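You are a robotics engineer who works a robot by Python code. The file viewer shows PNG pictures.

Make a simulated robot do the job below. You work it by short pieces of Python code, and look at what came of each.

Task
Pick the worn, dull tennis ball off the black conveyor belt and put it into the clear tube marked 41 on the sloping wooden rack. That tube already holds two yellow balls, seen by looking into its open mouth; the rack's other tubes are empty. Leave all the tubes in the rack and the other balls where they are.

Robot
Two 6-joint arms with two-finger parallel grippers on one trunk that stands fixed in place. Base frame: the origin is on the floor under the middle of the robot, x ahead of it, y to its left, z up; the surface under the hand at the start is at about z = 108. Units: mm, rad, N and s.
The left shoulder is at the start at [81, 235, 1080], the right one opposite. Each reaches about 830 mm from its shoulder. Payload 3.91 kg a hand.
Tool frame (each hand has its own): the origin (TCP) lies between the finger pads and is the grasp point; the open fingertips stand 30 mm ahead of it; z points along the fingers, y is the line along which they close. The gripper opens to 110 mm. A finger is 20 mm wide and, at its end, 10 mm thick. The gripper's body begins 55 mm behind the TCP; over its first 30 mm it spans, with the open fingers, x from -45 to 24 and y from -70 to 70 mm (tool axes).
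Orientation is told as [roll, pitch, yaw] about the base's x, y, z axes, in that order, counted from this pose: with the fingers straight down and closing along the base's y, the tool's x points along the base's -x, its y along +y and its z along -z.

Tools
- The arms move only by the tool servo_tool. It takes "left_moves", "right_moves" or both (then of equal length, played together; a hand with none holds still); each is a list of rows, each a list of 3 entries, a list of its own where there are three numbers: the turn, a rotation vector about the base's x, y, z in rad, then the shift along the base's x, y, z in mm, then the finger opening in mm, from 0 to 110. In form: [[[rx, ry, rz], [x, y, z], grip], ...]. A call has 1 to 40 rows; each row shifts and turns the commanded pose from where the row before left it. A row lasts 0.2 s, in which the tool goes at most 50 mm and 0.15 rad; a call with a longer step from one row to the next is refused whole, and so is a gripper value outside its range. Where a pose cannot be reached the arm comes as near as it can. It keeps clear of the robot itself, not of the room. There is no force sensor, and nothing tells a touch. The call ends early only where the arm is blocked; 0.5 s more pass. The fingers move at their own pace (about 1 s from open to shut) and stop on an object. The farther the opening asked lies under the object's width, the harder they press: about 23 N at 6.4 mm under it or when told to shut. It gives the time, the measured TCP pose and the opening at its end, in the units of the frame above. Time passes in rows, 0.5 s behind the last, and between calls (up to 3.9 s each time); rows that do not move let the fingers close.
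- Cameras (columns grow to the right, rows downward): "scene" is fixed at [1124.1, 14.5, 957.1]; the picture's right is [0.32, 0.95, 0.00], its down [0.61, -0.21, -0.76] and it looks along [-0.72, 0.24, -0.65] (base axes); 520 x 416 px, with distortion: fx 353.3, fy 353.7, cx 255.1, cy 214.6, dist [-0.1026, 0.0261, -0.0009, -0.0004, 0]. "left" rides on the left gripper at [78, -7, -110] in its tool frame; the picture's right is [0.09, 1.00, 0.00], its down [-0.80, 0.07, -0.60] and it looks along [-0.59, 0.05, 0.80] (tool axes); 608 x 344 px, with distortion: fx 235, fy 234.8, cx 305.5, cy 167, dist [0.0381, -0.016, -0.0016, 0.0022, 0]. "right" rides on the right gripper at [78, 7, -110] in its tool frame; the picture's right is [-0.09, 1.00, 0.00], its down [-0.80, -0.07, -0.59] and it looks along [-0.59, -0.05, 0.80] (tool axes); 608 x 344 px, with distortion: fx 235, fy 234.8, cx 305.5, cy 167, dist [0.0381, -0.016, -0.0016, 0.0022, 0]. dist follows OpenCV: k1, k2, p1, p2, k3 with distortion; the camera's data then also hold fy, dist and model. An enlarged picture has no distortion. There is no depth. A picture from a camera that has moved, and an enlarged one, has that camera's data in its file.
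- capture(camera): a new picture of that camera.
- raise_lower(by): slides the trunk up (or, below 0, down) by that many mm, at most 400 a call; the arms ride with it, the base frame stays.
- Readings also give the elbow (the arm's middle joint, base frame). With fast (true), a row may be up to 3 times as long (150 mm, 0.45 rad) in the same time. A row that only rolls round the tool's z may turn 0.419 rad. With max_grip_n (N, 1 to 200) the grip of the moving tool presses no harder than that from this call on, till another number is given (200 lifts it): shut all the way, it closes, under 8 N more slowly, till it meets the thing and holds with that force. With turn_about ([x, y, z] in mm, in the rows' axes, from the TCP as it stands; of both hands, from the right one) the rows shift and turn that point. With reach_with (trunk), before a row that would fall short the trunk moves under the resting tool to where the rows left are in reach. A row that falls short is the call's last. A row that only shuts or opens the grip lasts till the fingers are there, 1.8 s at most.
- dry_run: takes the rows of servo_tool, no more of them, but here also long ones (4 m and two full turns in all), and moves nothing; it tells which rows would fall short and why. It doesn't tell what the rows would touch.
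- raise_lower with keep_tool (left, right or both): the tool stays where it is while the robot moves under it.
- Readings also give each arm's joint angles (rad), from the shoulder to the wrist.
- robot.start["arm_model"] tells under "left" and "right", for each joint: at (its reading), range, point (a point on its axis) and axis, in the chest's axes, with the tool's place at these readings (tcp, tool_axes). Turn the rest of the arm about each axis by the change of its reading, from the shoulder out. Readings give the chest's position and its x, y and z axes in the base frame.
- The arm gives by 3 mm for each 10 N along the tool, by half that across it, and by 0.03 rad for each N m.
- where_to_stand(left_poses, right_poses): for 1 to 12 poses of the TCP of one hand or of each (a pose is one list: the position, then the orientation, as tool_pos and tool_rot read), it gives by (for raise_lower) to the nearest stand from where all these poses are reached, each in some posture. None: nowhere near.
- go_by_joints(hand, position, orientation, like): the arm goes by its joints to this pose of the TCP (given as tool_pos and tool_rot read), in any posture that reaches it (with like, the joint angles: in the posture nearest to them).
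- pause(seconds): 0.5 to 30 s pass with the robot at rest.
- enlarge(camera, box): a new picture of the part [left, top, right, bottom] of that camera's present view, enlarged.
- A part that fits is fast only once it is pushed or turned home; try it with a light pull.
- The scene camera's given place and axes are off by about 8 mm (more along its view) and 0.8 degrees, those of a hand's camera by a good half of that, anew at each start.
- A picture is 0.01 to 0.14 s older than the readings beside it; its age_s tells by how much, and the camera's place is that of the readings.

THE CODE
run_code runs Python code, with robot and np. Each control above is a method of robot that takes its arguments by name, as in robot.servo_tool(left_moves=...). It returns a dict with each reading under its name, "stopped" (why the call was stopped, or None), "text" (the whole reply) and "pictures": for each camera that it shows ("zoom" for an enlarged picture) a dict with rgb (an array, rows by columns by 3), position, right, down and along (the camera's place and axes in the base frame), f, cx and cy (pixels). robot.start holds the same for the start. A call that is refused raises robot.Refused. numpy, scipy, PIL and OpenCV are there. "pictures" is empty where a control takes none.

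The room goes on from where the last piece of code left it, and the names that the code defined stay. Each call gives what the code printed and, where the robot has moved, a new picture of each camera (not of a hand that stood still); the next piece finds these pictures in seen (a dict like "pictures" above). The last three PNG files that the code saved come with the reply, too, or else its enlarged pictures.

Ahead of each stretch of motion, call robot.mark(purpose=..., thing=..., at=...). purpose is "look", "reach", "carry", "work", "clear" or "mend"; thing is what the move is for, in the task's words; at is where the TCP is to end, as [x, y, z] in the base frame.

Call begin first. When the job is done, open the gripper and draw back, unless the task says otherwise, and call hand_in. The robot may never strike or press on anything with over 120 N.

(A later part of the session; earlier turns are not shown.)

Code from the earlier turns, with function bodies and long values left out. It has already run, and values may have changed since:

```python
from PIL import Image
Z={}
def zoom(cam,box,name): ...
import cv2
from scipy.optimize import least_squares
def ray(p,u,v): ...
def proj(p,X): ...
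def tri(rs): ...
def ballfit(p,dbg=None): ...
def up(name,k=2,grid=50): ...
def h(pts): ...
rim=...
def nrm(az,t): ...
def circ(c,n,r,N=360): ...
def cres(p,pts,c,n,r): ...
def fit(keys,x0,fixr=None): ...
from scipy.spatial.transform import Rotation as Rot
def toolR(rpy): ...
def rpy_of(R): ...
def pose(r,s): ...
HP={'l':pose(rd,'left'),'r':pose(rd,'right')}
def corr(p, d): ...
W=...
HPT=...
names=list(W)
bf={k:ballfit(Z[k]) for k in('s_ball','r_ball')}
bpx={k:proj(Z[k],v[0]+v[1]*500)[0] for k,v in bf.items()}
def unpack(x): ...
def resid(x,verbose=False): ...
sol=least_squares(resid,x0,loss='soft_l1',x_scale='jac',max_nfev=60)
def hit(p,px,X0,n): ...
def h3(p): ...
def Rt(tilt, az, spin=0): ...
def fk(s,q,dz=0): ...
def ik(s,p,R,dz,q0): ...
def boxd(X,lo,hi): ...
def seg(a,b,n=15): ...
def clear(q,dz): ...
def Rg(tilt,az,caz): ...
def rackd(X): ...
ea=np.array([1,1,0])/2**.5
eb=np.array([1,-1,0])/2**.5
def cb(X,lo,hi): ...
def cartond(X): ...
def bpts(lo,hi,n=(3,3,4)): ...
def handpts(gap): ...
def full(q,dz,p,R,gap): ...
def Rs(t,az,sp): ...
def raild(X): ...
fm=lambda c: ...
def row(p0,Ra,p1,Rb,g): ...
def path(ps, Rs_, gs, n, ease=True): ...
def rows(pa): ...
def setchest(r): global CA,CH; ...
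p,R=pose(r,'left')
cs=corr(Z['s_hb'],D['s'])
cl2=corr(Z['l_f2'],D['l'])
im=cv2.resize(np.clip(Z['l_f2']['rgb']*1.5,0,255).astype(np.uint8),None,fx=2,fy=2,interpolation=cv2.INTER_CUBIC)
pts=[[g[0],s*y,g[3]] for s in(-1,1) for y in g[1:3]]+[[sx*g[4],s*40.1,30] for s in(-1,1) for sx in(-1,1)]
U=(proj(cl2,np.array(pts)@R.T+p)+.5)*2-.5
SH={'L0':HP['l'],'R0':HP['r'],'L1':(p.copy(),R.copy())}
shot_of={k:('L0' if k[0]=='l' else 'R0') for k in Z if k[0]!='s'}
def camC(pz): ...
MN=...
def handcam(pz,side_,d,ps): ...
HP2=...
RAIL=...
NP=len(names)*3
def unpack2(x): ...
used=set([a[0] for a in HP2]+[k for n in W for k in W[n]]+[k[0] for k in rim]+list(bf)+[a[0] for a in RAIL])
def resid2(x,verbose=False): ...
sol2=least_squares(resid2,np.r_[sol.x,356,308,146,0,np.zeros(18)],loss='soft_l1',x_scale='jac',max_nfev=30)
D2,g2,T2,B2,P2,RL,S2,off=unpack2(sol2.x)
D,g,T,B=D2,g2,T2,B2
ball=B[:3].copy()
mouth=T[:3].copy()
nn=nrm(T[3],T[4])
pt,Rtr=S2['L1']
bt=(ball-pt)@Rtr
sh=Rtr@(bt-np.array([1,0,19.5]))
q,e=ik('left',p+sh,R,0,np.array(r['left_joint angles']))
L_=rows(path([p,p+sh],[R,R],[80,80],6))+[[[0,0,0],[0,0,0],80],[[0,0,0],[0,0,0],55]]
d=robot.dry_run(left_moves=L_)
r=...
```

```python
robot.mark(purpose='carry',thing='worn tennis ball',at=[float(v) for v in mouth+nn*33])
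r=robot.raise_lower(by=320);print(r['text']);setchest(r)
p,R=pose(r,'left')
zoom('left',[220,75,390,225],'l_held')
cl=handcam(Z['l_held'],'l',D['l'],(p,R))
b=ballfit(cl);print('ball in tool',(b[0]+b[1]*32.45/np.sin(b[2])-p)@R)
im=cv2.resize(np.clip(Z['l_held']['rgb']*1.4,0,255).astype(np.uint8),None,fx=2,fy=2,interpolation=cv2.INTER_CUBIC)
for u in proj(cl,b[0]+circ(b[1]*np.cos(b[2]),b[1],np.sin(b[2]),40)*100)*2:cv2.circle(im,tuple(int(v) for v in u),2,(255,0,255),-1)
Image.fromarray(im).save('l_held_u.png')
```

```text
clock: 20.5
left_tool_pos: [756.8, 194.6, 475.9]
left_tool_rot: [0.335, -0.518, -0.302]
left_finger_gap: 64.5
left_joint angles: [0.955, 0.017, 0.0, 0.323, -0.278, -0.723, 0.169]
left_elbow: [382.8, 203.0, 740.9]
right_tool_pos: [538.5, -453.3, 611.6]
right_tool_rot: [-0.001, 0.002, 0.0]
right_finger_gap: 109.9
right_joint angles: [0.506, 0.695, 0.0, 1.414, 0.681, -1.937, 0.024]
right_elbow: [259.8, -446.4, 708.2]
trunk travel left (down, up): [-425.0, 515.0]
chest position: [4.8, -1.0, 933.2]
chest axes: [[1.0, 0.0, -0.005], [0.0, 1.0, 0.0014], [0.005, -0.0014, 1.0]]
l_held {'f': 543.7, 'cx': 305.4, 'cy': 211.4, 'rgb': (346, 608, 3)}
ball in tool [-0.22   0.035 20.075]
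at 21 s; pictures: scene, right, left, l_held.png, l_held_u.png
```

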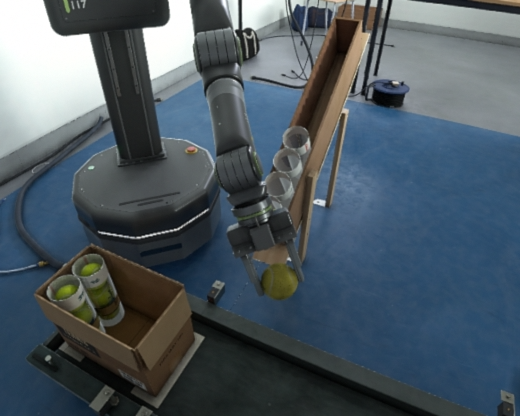

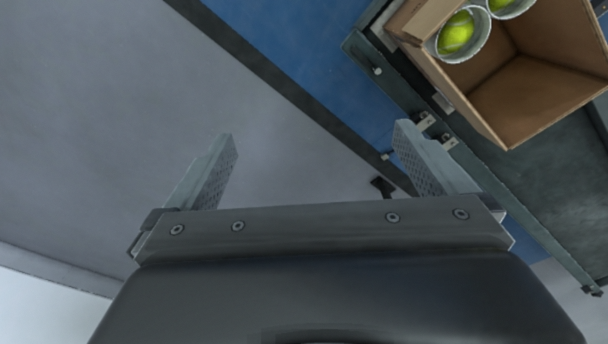

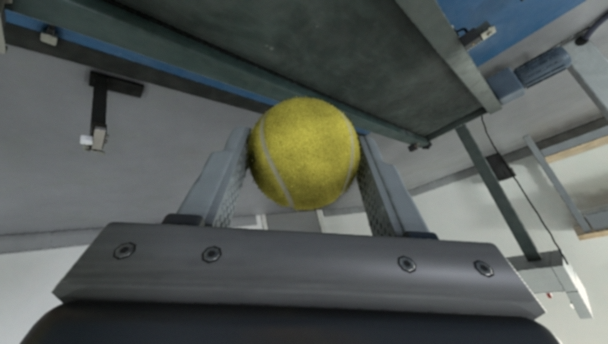

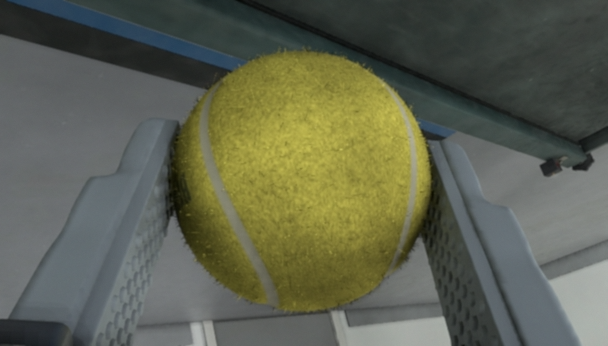

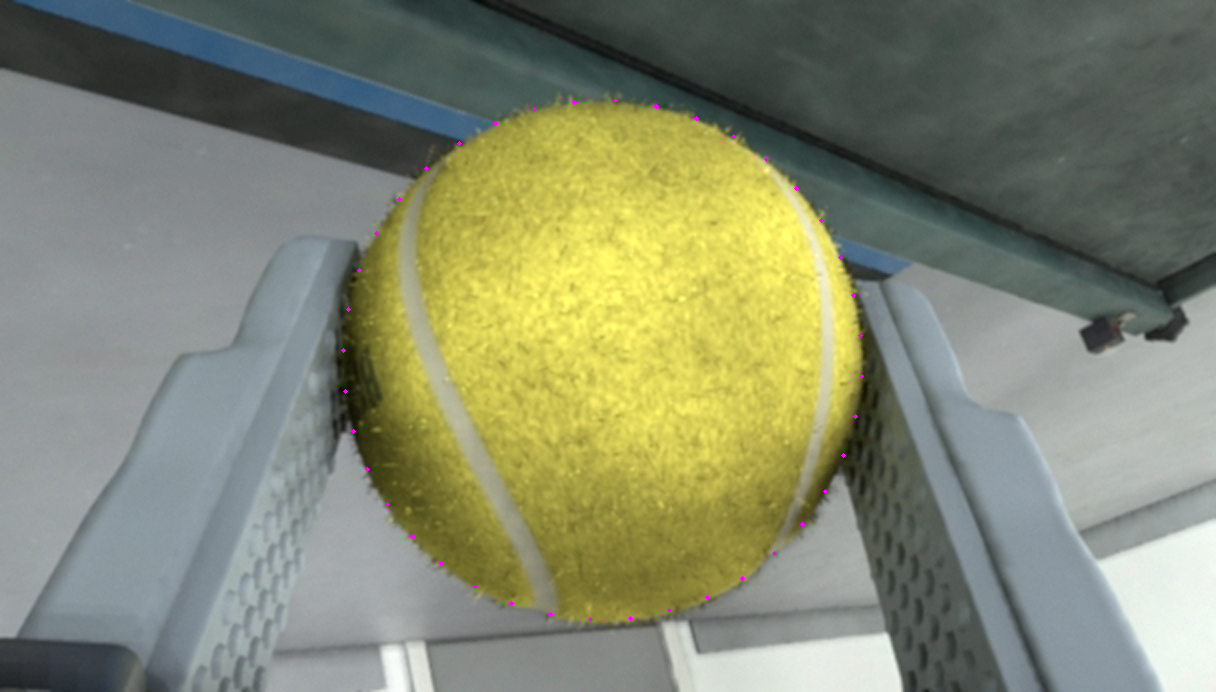

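```python
ss=np.cross(T[6:9],nn);ss/=np.linalg.norm(ss);uu2=np.cross(nn,ss);RB=np.array([uu2,ss,nn])
RP=np.stack([np.cross(ss,-nn),ss,-nn],1)
pp0=mouth+nn*70
pa=path([p,pp0],[R,RP],[55,55],14)
q=np.array(r['left_joint angles']);mn=1e9
for pp_,R__ in zip(*pa[:2]):
    q,e=ik('left',pp_,R__,0,q);c=full(q,0,pp_,R__,65)
    print(pp_.round(),q.round(2),round(e,1),round(c['arm_rack']),round(c['body_rack']),round(c['f_rack']),round(float(rackd(pp_+R__[:,2]*20)-32.5)))
    mn=min(mn,c['arm_rack'],c['body_rack'],c['f_rack'],rackd(pp_+R__[:,2]*20)-32.5)
L_=rows(pa)
d=robot.dry_run(left_moves=L_+[row(pp0,RP,mouth+nn*33,RP,55)]);print(d['text'])
if 'every row is in reach' in d['text'] and mn>15:
    robot.mark(purpose='carry',thing='worn tennis ball',at=[float(v) for v in mouth+nn*33])
    r=robot.servo_tool(left_moves=L_);print(r['text'])
```

```text
[757. 195. 476.] [ 0.99  0.02  0.    0.24 -0.27 -0.69  0.18] 0.0 284 220 307 288
[746. 197. 474.] [ 0.92  0.03  0.    0.4  -0.23 -0.8   0.09] 0.0 263 216 297 276
[731. 201. 471.] [ 0.87  0.03  0.    0.51 -0.2  -0.91  0.02] 0.0 247 212 283 260
[714. 206. 467.] [ 0.82  0.03  0.    0.61 -0.18 -1.03 -0.06] 0.0 232 208 263 240
[693. 212. 462.] [ 0.78  0.03  0.    0.69 -0.16 -1.14 -0.14] 0.0 220 204 237 217
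[669. 218. 457.] [ 0.74  0.03  0.    0.76 -0.15 -1.26 -0.21] 0.0 209 200 210 191
[644. 225. 452.] [ 0.71  0.04  0.    0.82 -0.15 -1.37 -0.28] 0.0 200 196 180 164
[618. 232. 447.] [ 0.67  0.04  0.    0.86 -0.16 -1.48 -0.35] 0.0 192 192 151 137
[593. 239. 441.] [ 0.64  0.03  0.    0.89 -0.18 -1.58 -0.42] 0.0 185 184 123 110
[568. 245. 436.] [ 0.62  0.03  0.    0.91 -0.2  -1.66 -0.48] 0.0 180 171 99 85
[544. 252. 431.] [ 0.59  0.03  0.    0.93 -0.23 -1.73 -0.55] 0.0 175 159 81 64
[523. 257. 426.] [ 0.56  0.02  0.    0.93 -0.26 -1.79 -0.6 ] 0.0 162 148 67 47
[505. 262. 423.] [ 0.54  0.02  0.    0.94 -0.29 -1.84 -0.65] 0.0 151 139 56 35
[491. 266. 419.] [ 0.52  0.02  0.    0.94 -0.31 -1.87 -0.69] 0.0 141 131 47 25
[480. 269. 417.] [ 0.51  0.01  0.    0.94 -0.33 -1.9  -0.71] 0.0 134 125 40 17
max step 27.3 0.116
every row is in reach
clock: 23.9
left_tool_pos: [478.7, 269.0, 417.4]
left_tool_rot: [0.004, 0.597, -0.783]
left_finger_gap: 64.5
left_joint angles: [0.497, 0.007, 0.0, 0.963, -0.347, -1.901, -0.712]
left_elbow: [267.7, 223.5, 631.6]
right_tool_pos: [539.4, -453.7, 611.6]
right_tool_rot: [-0.001, 0.002, 0.0]
right_finger_gap: 109.9
right_joint angles: [0.508, 0.695, 0.0, 1.412, 0.681, -1.937, 0.023]
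right_elbow: [259.8, -446.4, 708.2]
left joints allow a turn about the tool's z of: [2.269, -3.665]
trunk travel left (down, up): [-425.0, 515.0]
chest position: [4.3, -1.5, 933.8]
chest axes: [[1.0, 0.0, -0.0043], [0.0, 1.0, 0.0012], [0.0043, -0.0012, 1.0]]
at 24 s; pictures: scene, left
```

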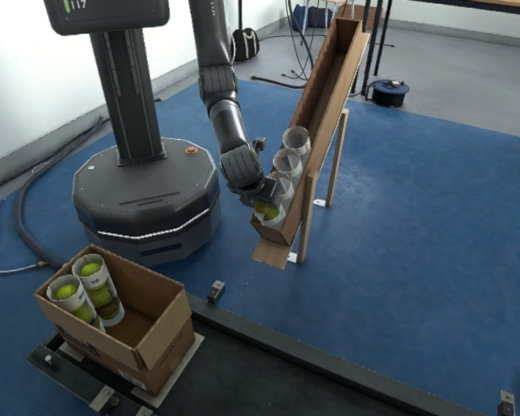

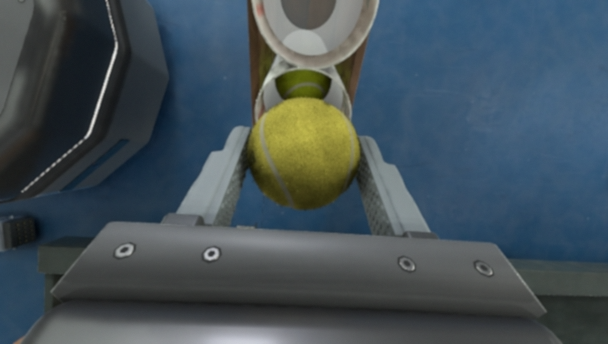

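```python
setchest(r);p,R=pose(r,'left')
zoom('left',[210,0,400,150],'l_m')
cl=handcam(Z['l_m'],'l',D['l'],(p,R))
im=cv2.resize(Z['l_m']['rgb'],None,fx=2,fy=2,interpolation=cv2.INTER_CUBIC)
Image.fromarray(im).save('l_m_raw.png')
for i in range(2):
    for u in (proj(cl,circ(mouth+i*T[6:9],nn,T[5],60))+.5)*2-.5:cv2.circle(im,tuple(int(round(v)) for v in u),2,(255,0,0),-1)
Image.fromarray(im).save('l_m_u.png')
print((mouth-p)@R,nn@R)
zoom('scene',[225,160,315,235],'s_m')
```

```text
l_m {'f': 551.1, 'cx': 305.7, 'cy': 385.0, 'rgb': (346, 608, 3)}
[-0.966  0.619 69.572] [-0.     0.004 -1.   ]
s_m {'f': 1959.4, 'cx': 176.6, 'cy': 303.8, 'rgb': (417, 520, 3)}
at 24 s; pictures: l_m_raw.png, l_m_u.png, s_m.png
```

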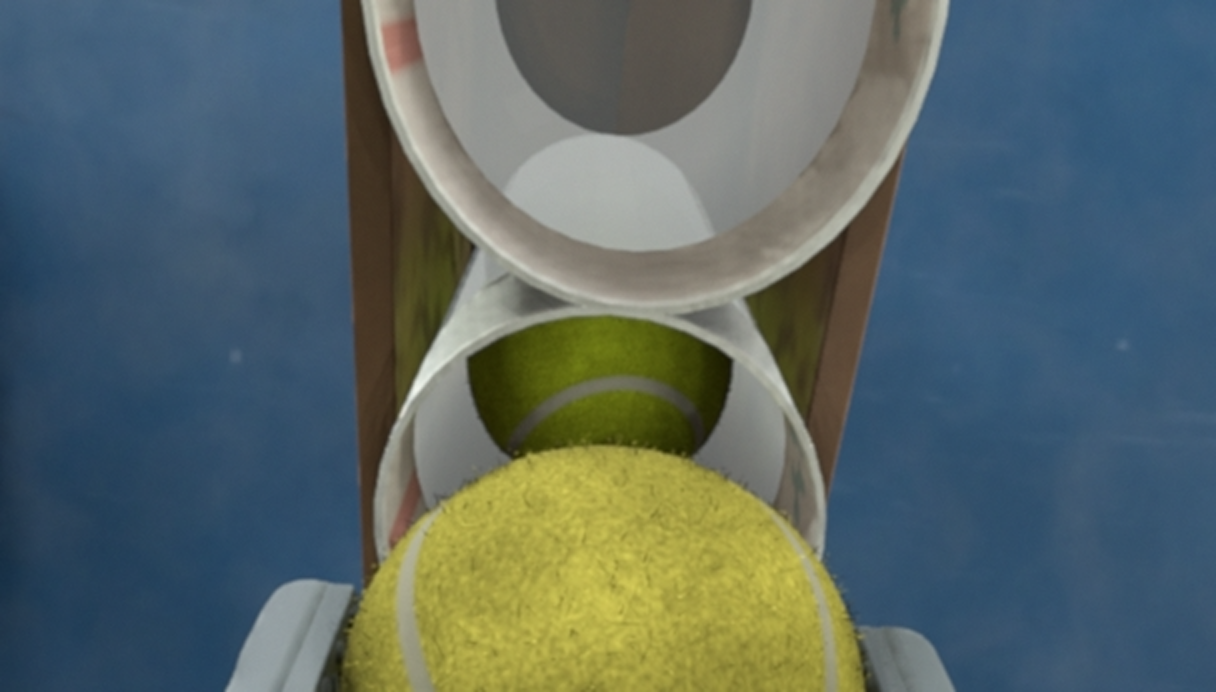

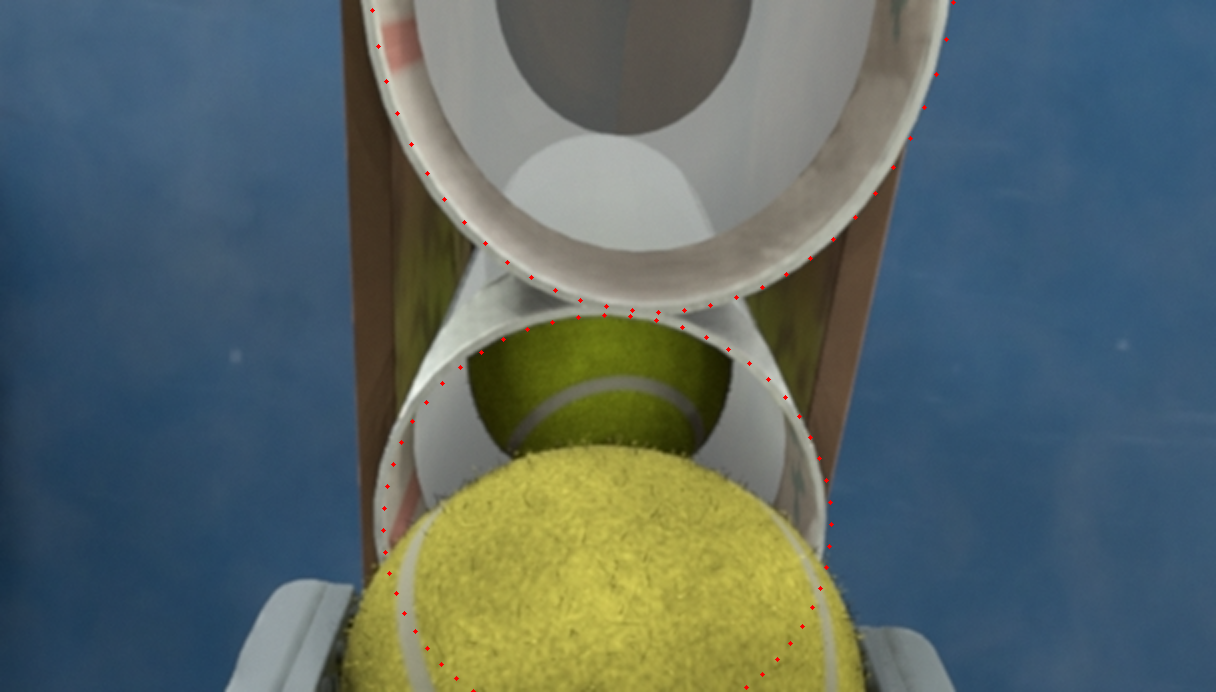

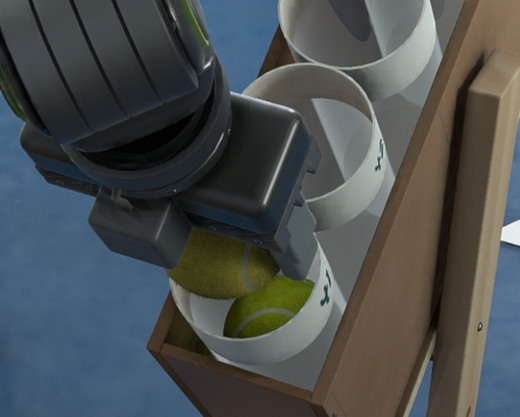

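```python
sh=R@np.array([-2.0,-0.4,35.5])
robot.mark(purpose='carry',thing='worn tennis ball',at=[float(v) for v in p+sh])
r=robot.servo_tool(left_moves=rows(path([p,p+sh],[R,R],[55,55],5)));print(r['text'])
p,R=pose(r,'left');print((mouth-p)@R)
if r['stopped'] is None and abs(((mouth-p)@R)[2]-34)<3:
    robot.mark(purpose='clear',thing='worn tennis ball',at=[float(v) for v in p])
    r=robot.servo_tool(left_moves=[[[0,0,0],[0,0,0],84],[[0,0,0],[0,0,0],84]]);print(r['text'])
```

```text
max step 9.2 0.0
clock: 25.2
left_tool_pos: [462.8, 280.5, 387.5]
left_tool_rot: [0.008, 0.596, -0.781]
left_finger_gap: 64.5
left_joint angles: [0.468, 0.019, 0.0, 0.899, -0.335, -1.808, -0.693]
left_elbow: [259.3, 230.2, 628.3]
right_tool_pos: [539.3, -453.7, 611.7]
right_tool_rot: [-0.001, 0.002, 0.0]
right_finger_gap: 109.9
right_joint angles: [0.508, 0.695, 0.0, 1.412, 0.681, -1.937, 0.023]
right_elbow: [259.8, -446.4, 708.2]
left joints allow a turn about the tool's z of: [2.269, -3.665]
trunk travel left (down, up): [-425.0, 515.0]
chest position: [4.2, -1.4, 933.8]
chest axes: [[1.0, 0.0, -0.0042], [0.0, 1.0, 0.0011], [0.0042, -0.0011, 1.0]]
[-0.159  3.728 33.972]
clock: 26.4
left_tool_pos: [464.5, 279.5, 387.3]
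left_tool_rot: [0.008, 0.596, -0.78]
left_finger_gap: 84.5
left_joint angles: [0.471, 0.019, 0.0, 0.895, -0.335, -1.808, -0.691]
left_elbow: [256.8, 232.2, 626.9]
right_tool_pos: [539.3, -453.7, 611.7]
right_tool_rot: [-0.001, 0.002, 0.0]
right_finger_gap: 109.9
right_joint angles: [0.508, 0.695, 0.0, 1.412, 0.681, -1.937, 0.023]
right_elbow: [259.8, -446.4, 708.2]
left joints allow a turn about the tool's z of: [2.269, -3.665]
trunk travel left (down, up): [-425.0, 515.0]
chest position: [4.1, -1.5, 933.9]
chest axes: [[1.0, 0.0, -0.0041], [0.0, 1.0, 0.0012], [0.0041, -0.0012, 1.0]]
at 26 s; pictures: scene, left
```

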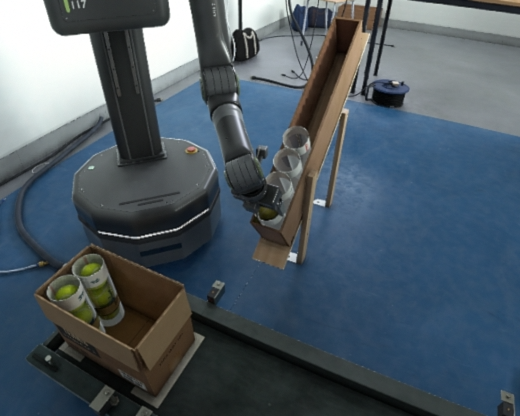

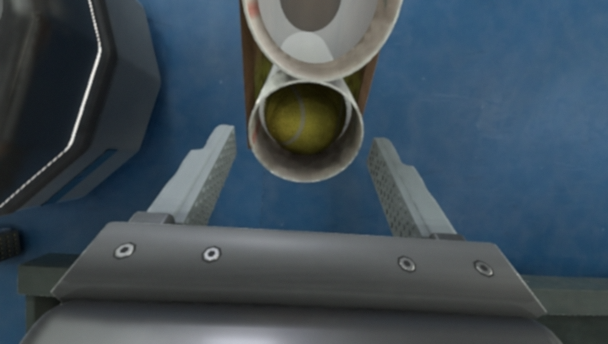

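```python
p,R=pose(r,'left')
Re=Rot.from_rotvec(-ss*0.4).as_matrix()@R
pe=np.array([515,255,525.])
print(Re[:,2])
pa=path([p,p+nn*45,pe],[R,Rot.from_rotvec(-ss*0.08).as_matrix()@R,Re],[84,95,110],8)
q=np.array(r['left_joint angles']);mn=[]
for pp_,R__,g_ in zip(*pa):
    q,e=ik('left',pp_,R__,0,q);c=full(q,0,pp_,R__,g_);mn.append(round(min(c['arm_rack'],c['body_rack'],c['f_rack']),1))
print(mn)
L_=rows(pa);d=robot.dry_run(left_moves=L_);print(d['text'])
if 'every row is in reach' in d['text'] and min(mn[1:])>5 and Re[2,2]<R[2,2]:
    robot.mark(purpose='clear',thing='tube 41',at=[float(v) for v in pe])
    r=robot.servo_tool(left_moves=L_);print(r['text'])
    zoom('scene',[235,165,322,234],'s_end');zoom('scene',[225,115,345,275],'s_end2');zoom('scene',[20,225,320,416],'s_end3')
```

```text
[-0.134  0.141 -0.981]
[np.float64(5.3), np.float64(17.1), np.float64(34.6), np.float64(55.5), np.float64(77.2), np.float64(99.2), np.float64(119.6), np.float64(136.1), np.float64(140.8)]
max step 24.1 0.071
left hand would fall short: row 6, 7, 8 (row 6: joint 5 at its end (1 is at the shoulder); short by 13.0 mm and 0.035 rad; the last pose is in reach with the trunk moved by 50.0 mm; with reach_with the robot looks for a place from which the rows are in reach)
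at 26 s; pictures: scene
```

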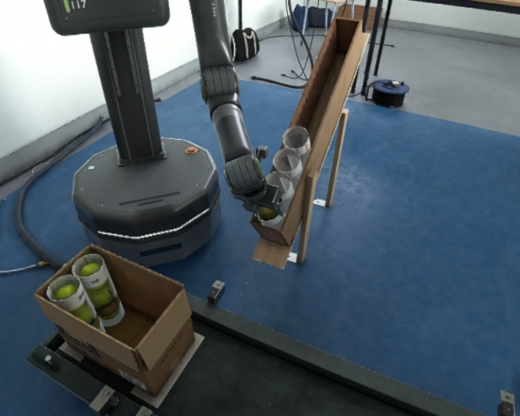

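```python
Re=Rot.from_rotvec(-ss*0.62).as_matrix()@R
pe=np.array([545,250,505.])
pa=path([p,p+nn*45,pe],[R,Rot.from_rotvec(-ss*0.14).as_matrix()@R,Re],[84,95,110],8)
q=np.array(r['left_joint angles']);mn=[]
for pp_,R__,g_ in zip(*pa):
    q,e=ik('left',pp_,R__,0,q);c=full(q,0,pp_,R__,g_);mn.append(round(min(c['arm_rack'],c['body_rack'],c['f_rack']),1));print(q[5].round(2),round(e,1),end=' | ')
print(mn)
L_=rows(pa);d=robot.dry_run(left_moves=L_);print(d['text'])
if 'every row is in reach' in d['text'] and min(mn[1:])>5:
    robot.mark(purpose='clear',thing='tube 41',at=[float(v) for v in pe])
    r=robot.servo_tool(left_moves=L_);print(r['text'])
    zoom('scene',[235,165,322,234],'s_end');zoom('scene',[225,115,345,275],'s_end2');zoom('scene',[20,225,320,416],'s_end3')
```

```text
-1.81 0.0 | -1.84 0.0 | -1.88 0.0 | -1.9 0.0 | -1.91 0.0 | -1.91 0.0 | -1.89 0.0 | -1.87 0.0 | -1.84 0.0 | [np.float64(5.3), np.float64(20.6), np.float64(42.2), np.float64(64.0), np.float64(86.1), np.float64(107.3), np.float64(125.0), np.float64(133.1), np.float64(129.7)]
max step 23.9 0.101
every row is in reach
clock: 29.2
left_tool_pos: [544.9, 251.2, 505.3]
left_tool_rot: [0.001, -0.024, -0.786]
left_finger_gap: 110.0
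left_joint angles: [0.449, 0.154, 0.0, 1.431, 0.185, -1.843, -0.689]
left_elbow: [255.3, 277.2, 626.8]
right_tool_pos: [539.3, -453.7, 611.7]
right_tool_rot: [-0.001, 0.002, 0.0]
right_finger_gap: 109.9
right_joint angles: [0.508, 0.695, 0.0, 1.41, 0.681, -1.937, 0.023]
right_elbow: [259.8, -446.4, 708.2]
left joints allow a turn about the tool's z of: [2.269, -3.665]
trunk travel left (down, up): [-425.0, 515.0]
chest position: [4.2, -1.3, 933.8]
chest axes: [[1.0, 0.0, -0.0042], [0.0, 1.0, 0.001], [0.0042, -0.001, 1.0]]
s_end {'f': 2101.1, 'cx': 119.9, 'cy': 298.7, 'rgb': (417, 520, 3)}
s_end2 {'f': 910.7, 'cx': 181.4, 'cy': 260.0, 'rgb': (417, 520, 3)}
s_end3 {'f': 573.4, 'cx': 410.4, 'cy': 38.8, 'rgb': (417, 520, 3)}
at 29 s; pictures: scene, left, s_end.png, s_end2.png, s_end3.png
```

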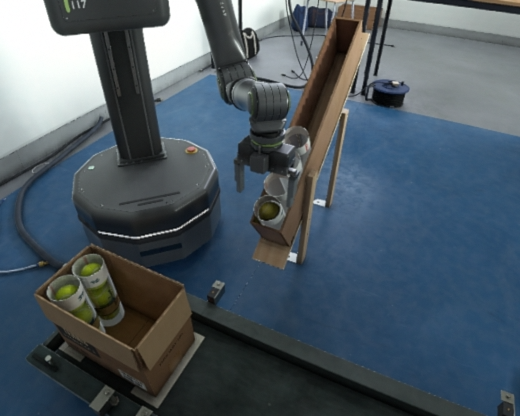

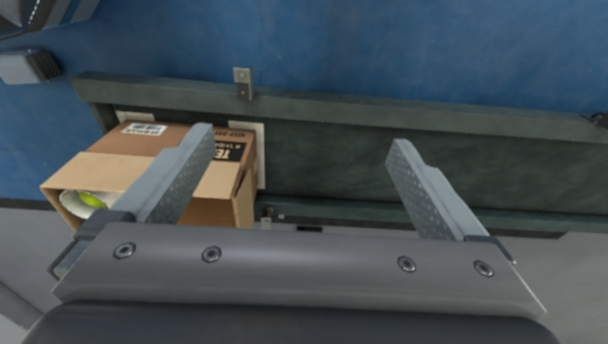

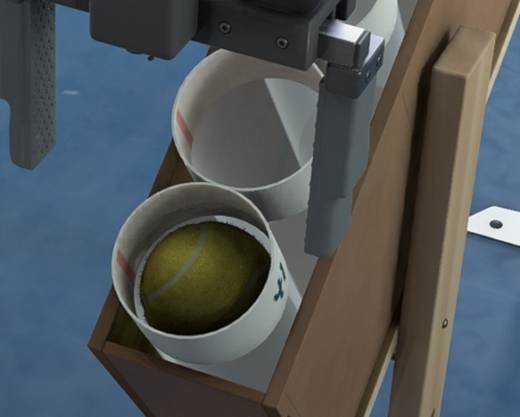

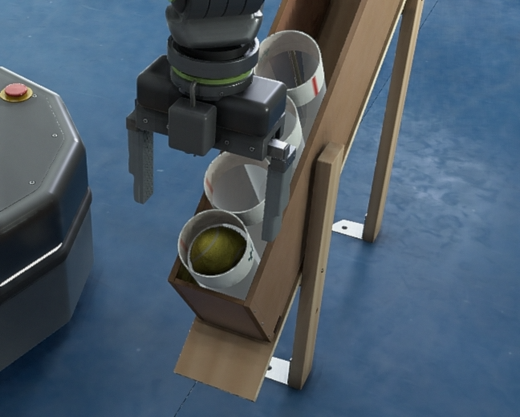

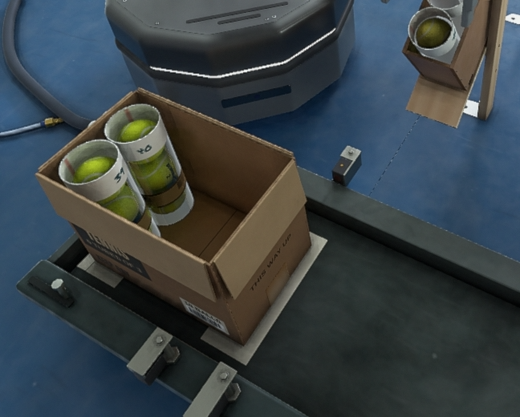

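Request:
hand_in()

```text
Handed in.
```

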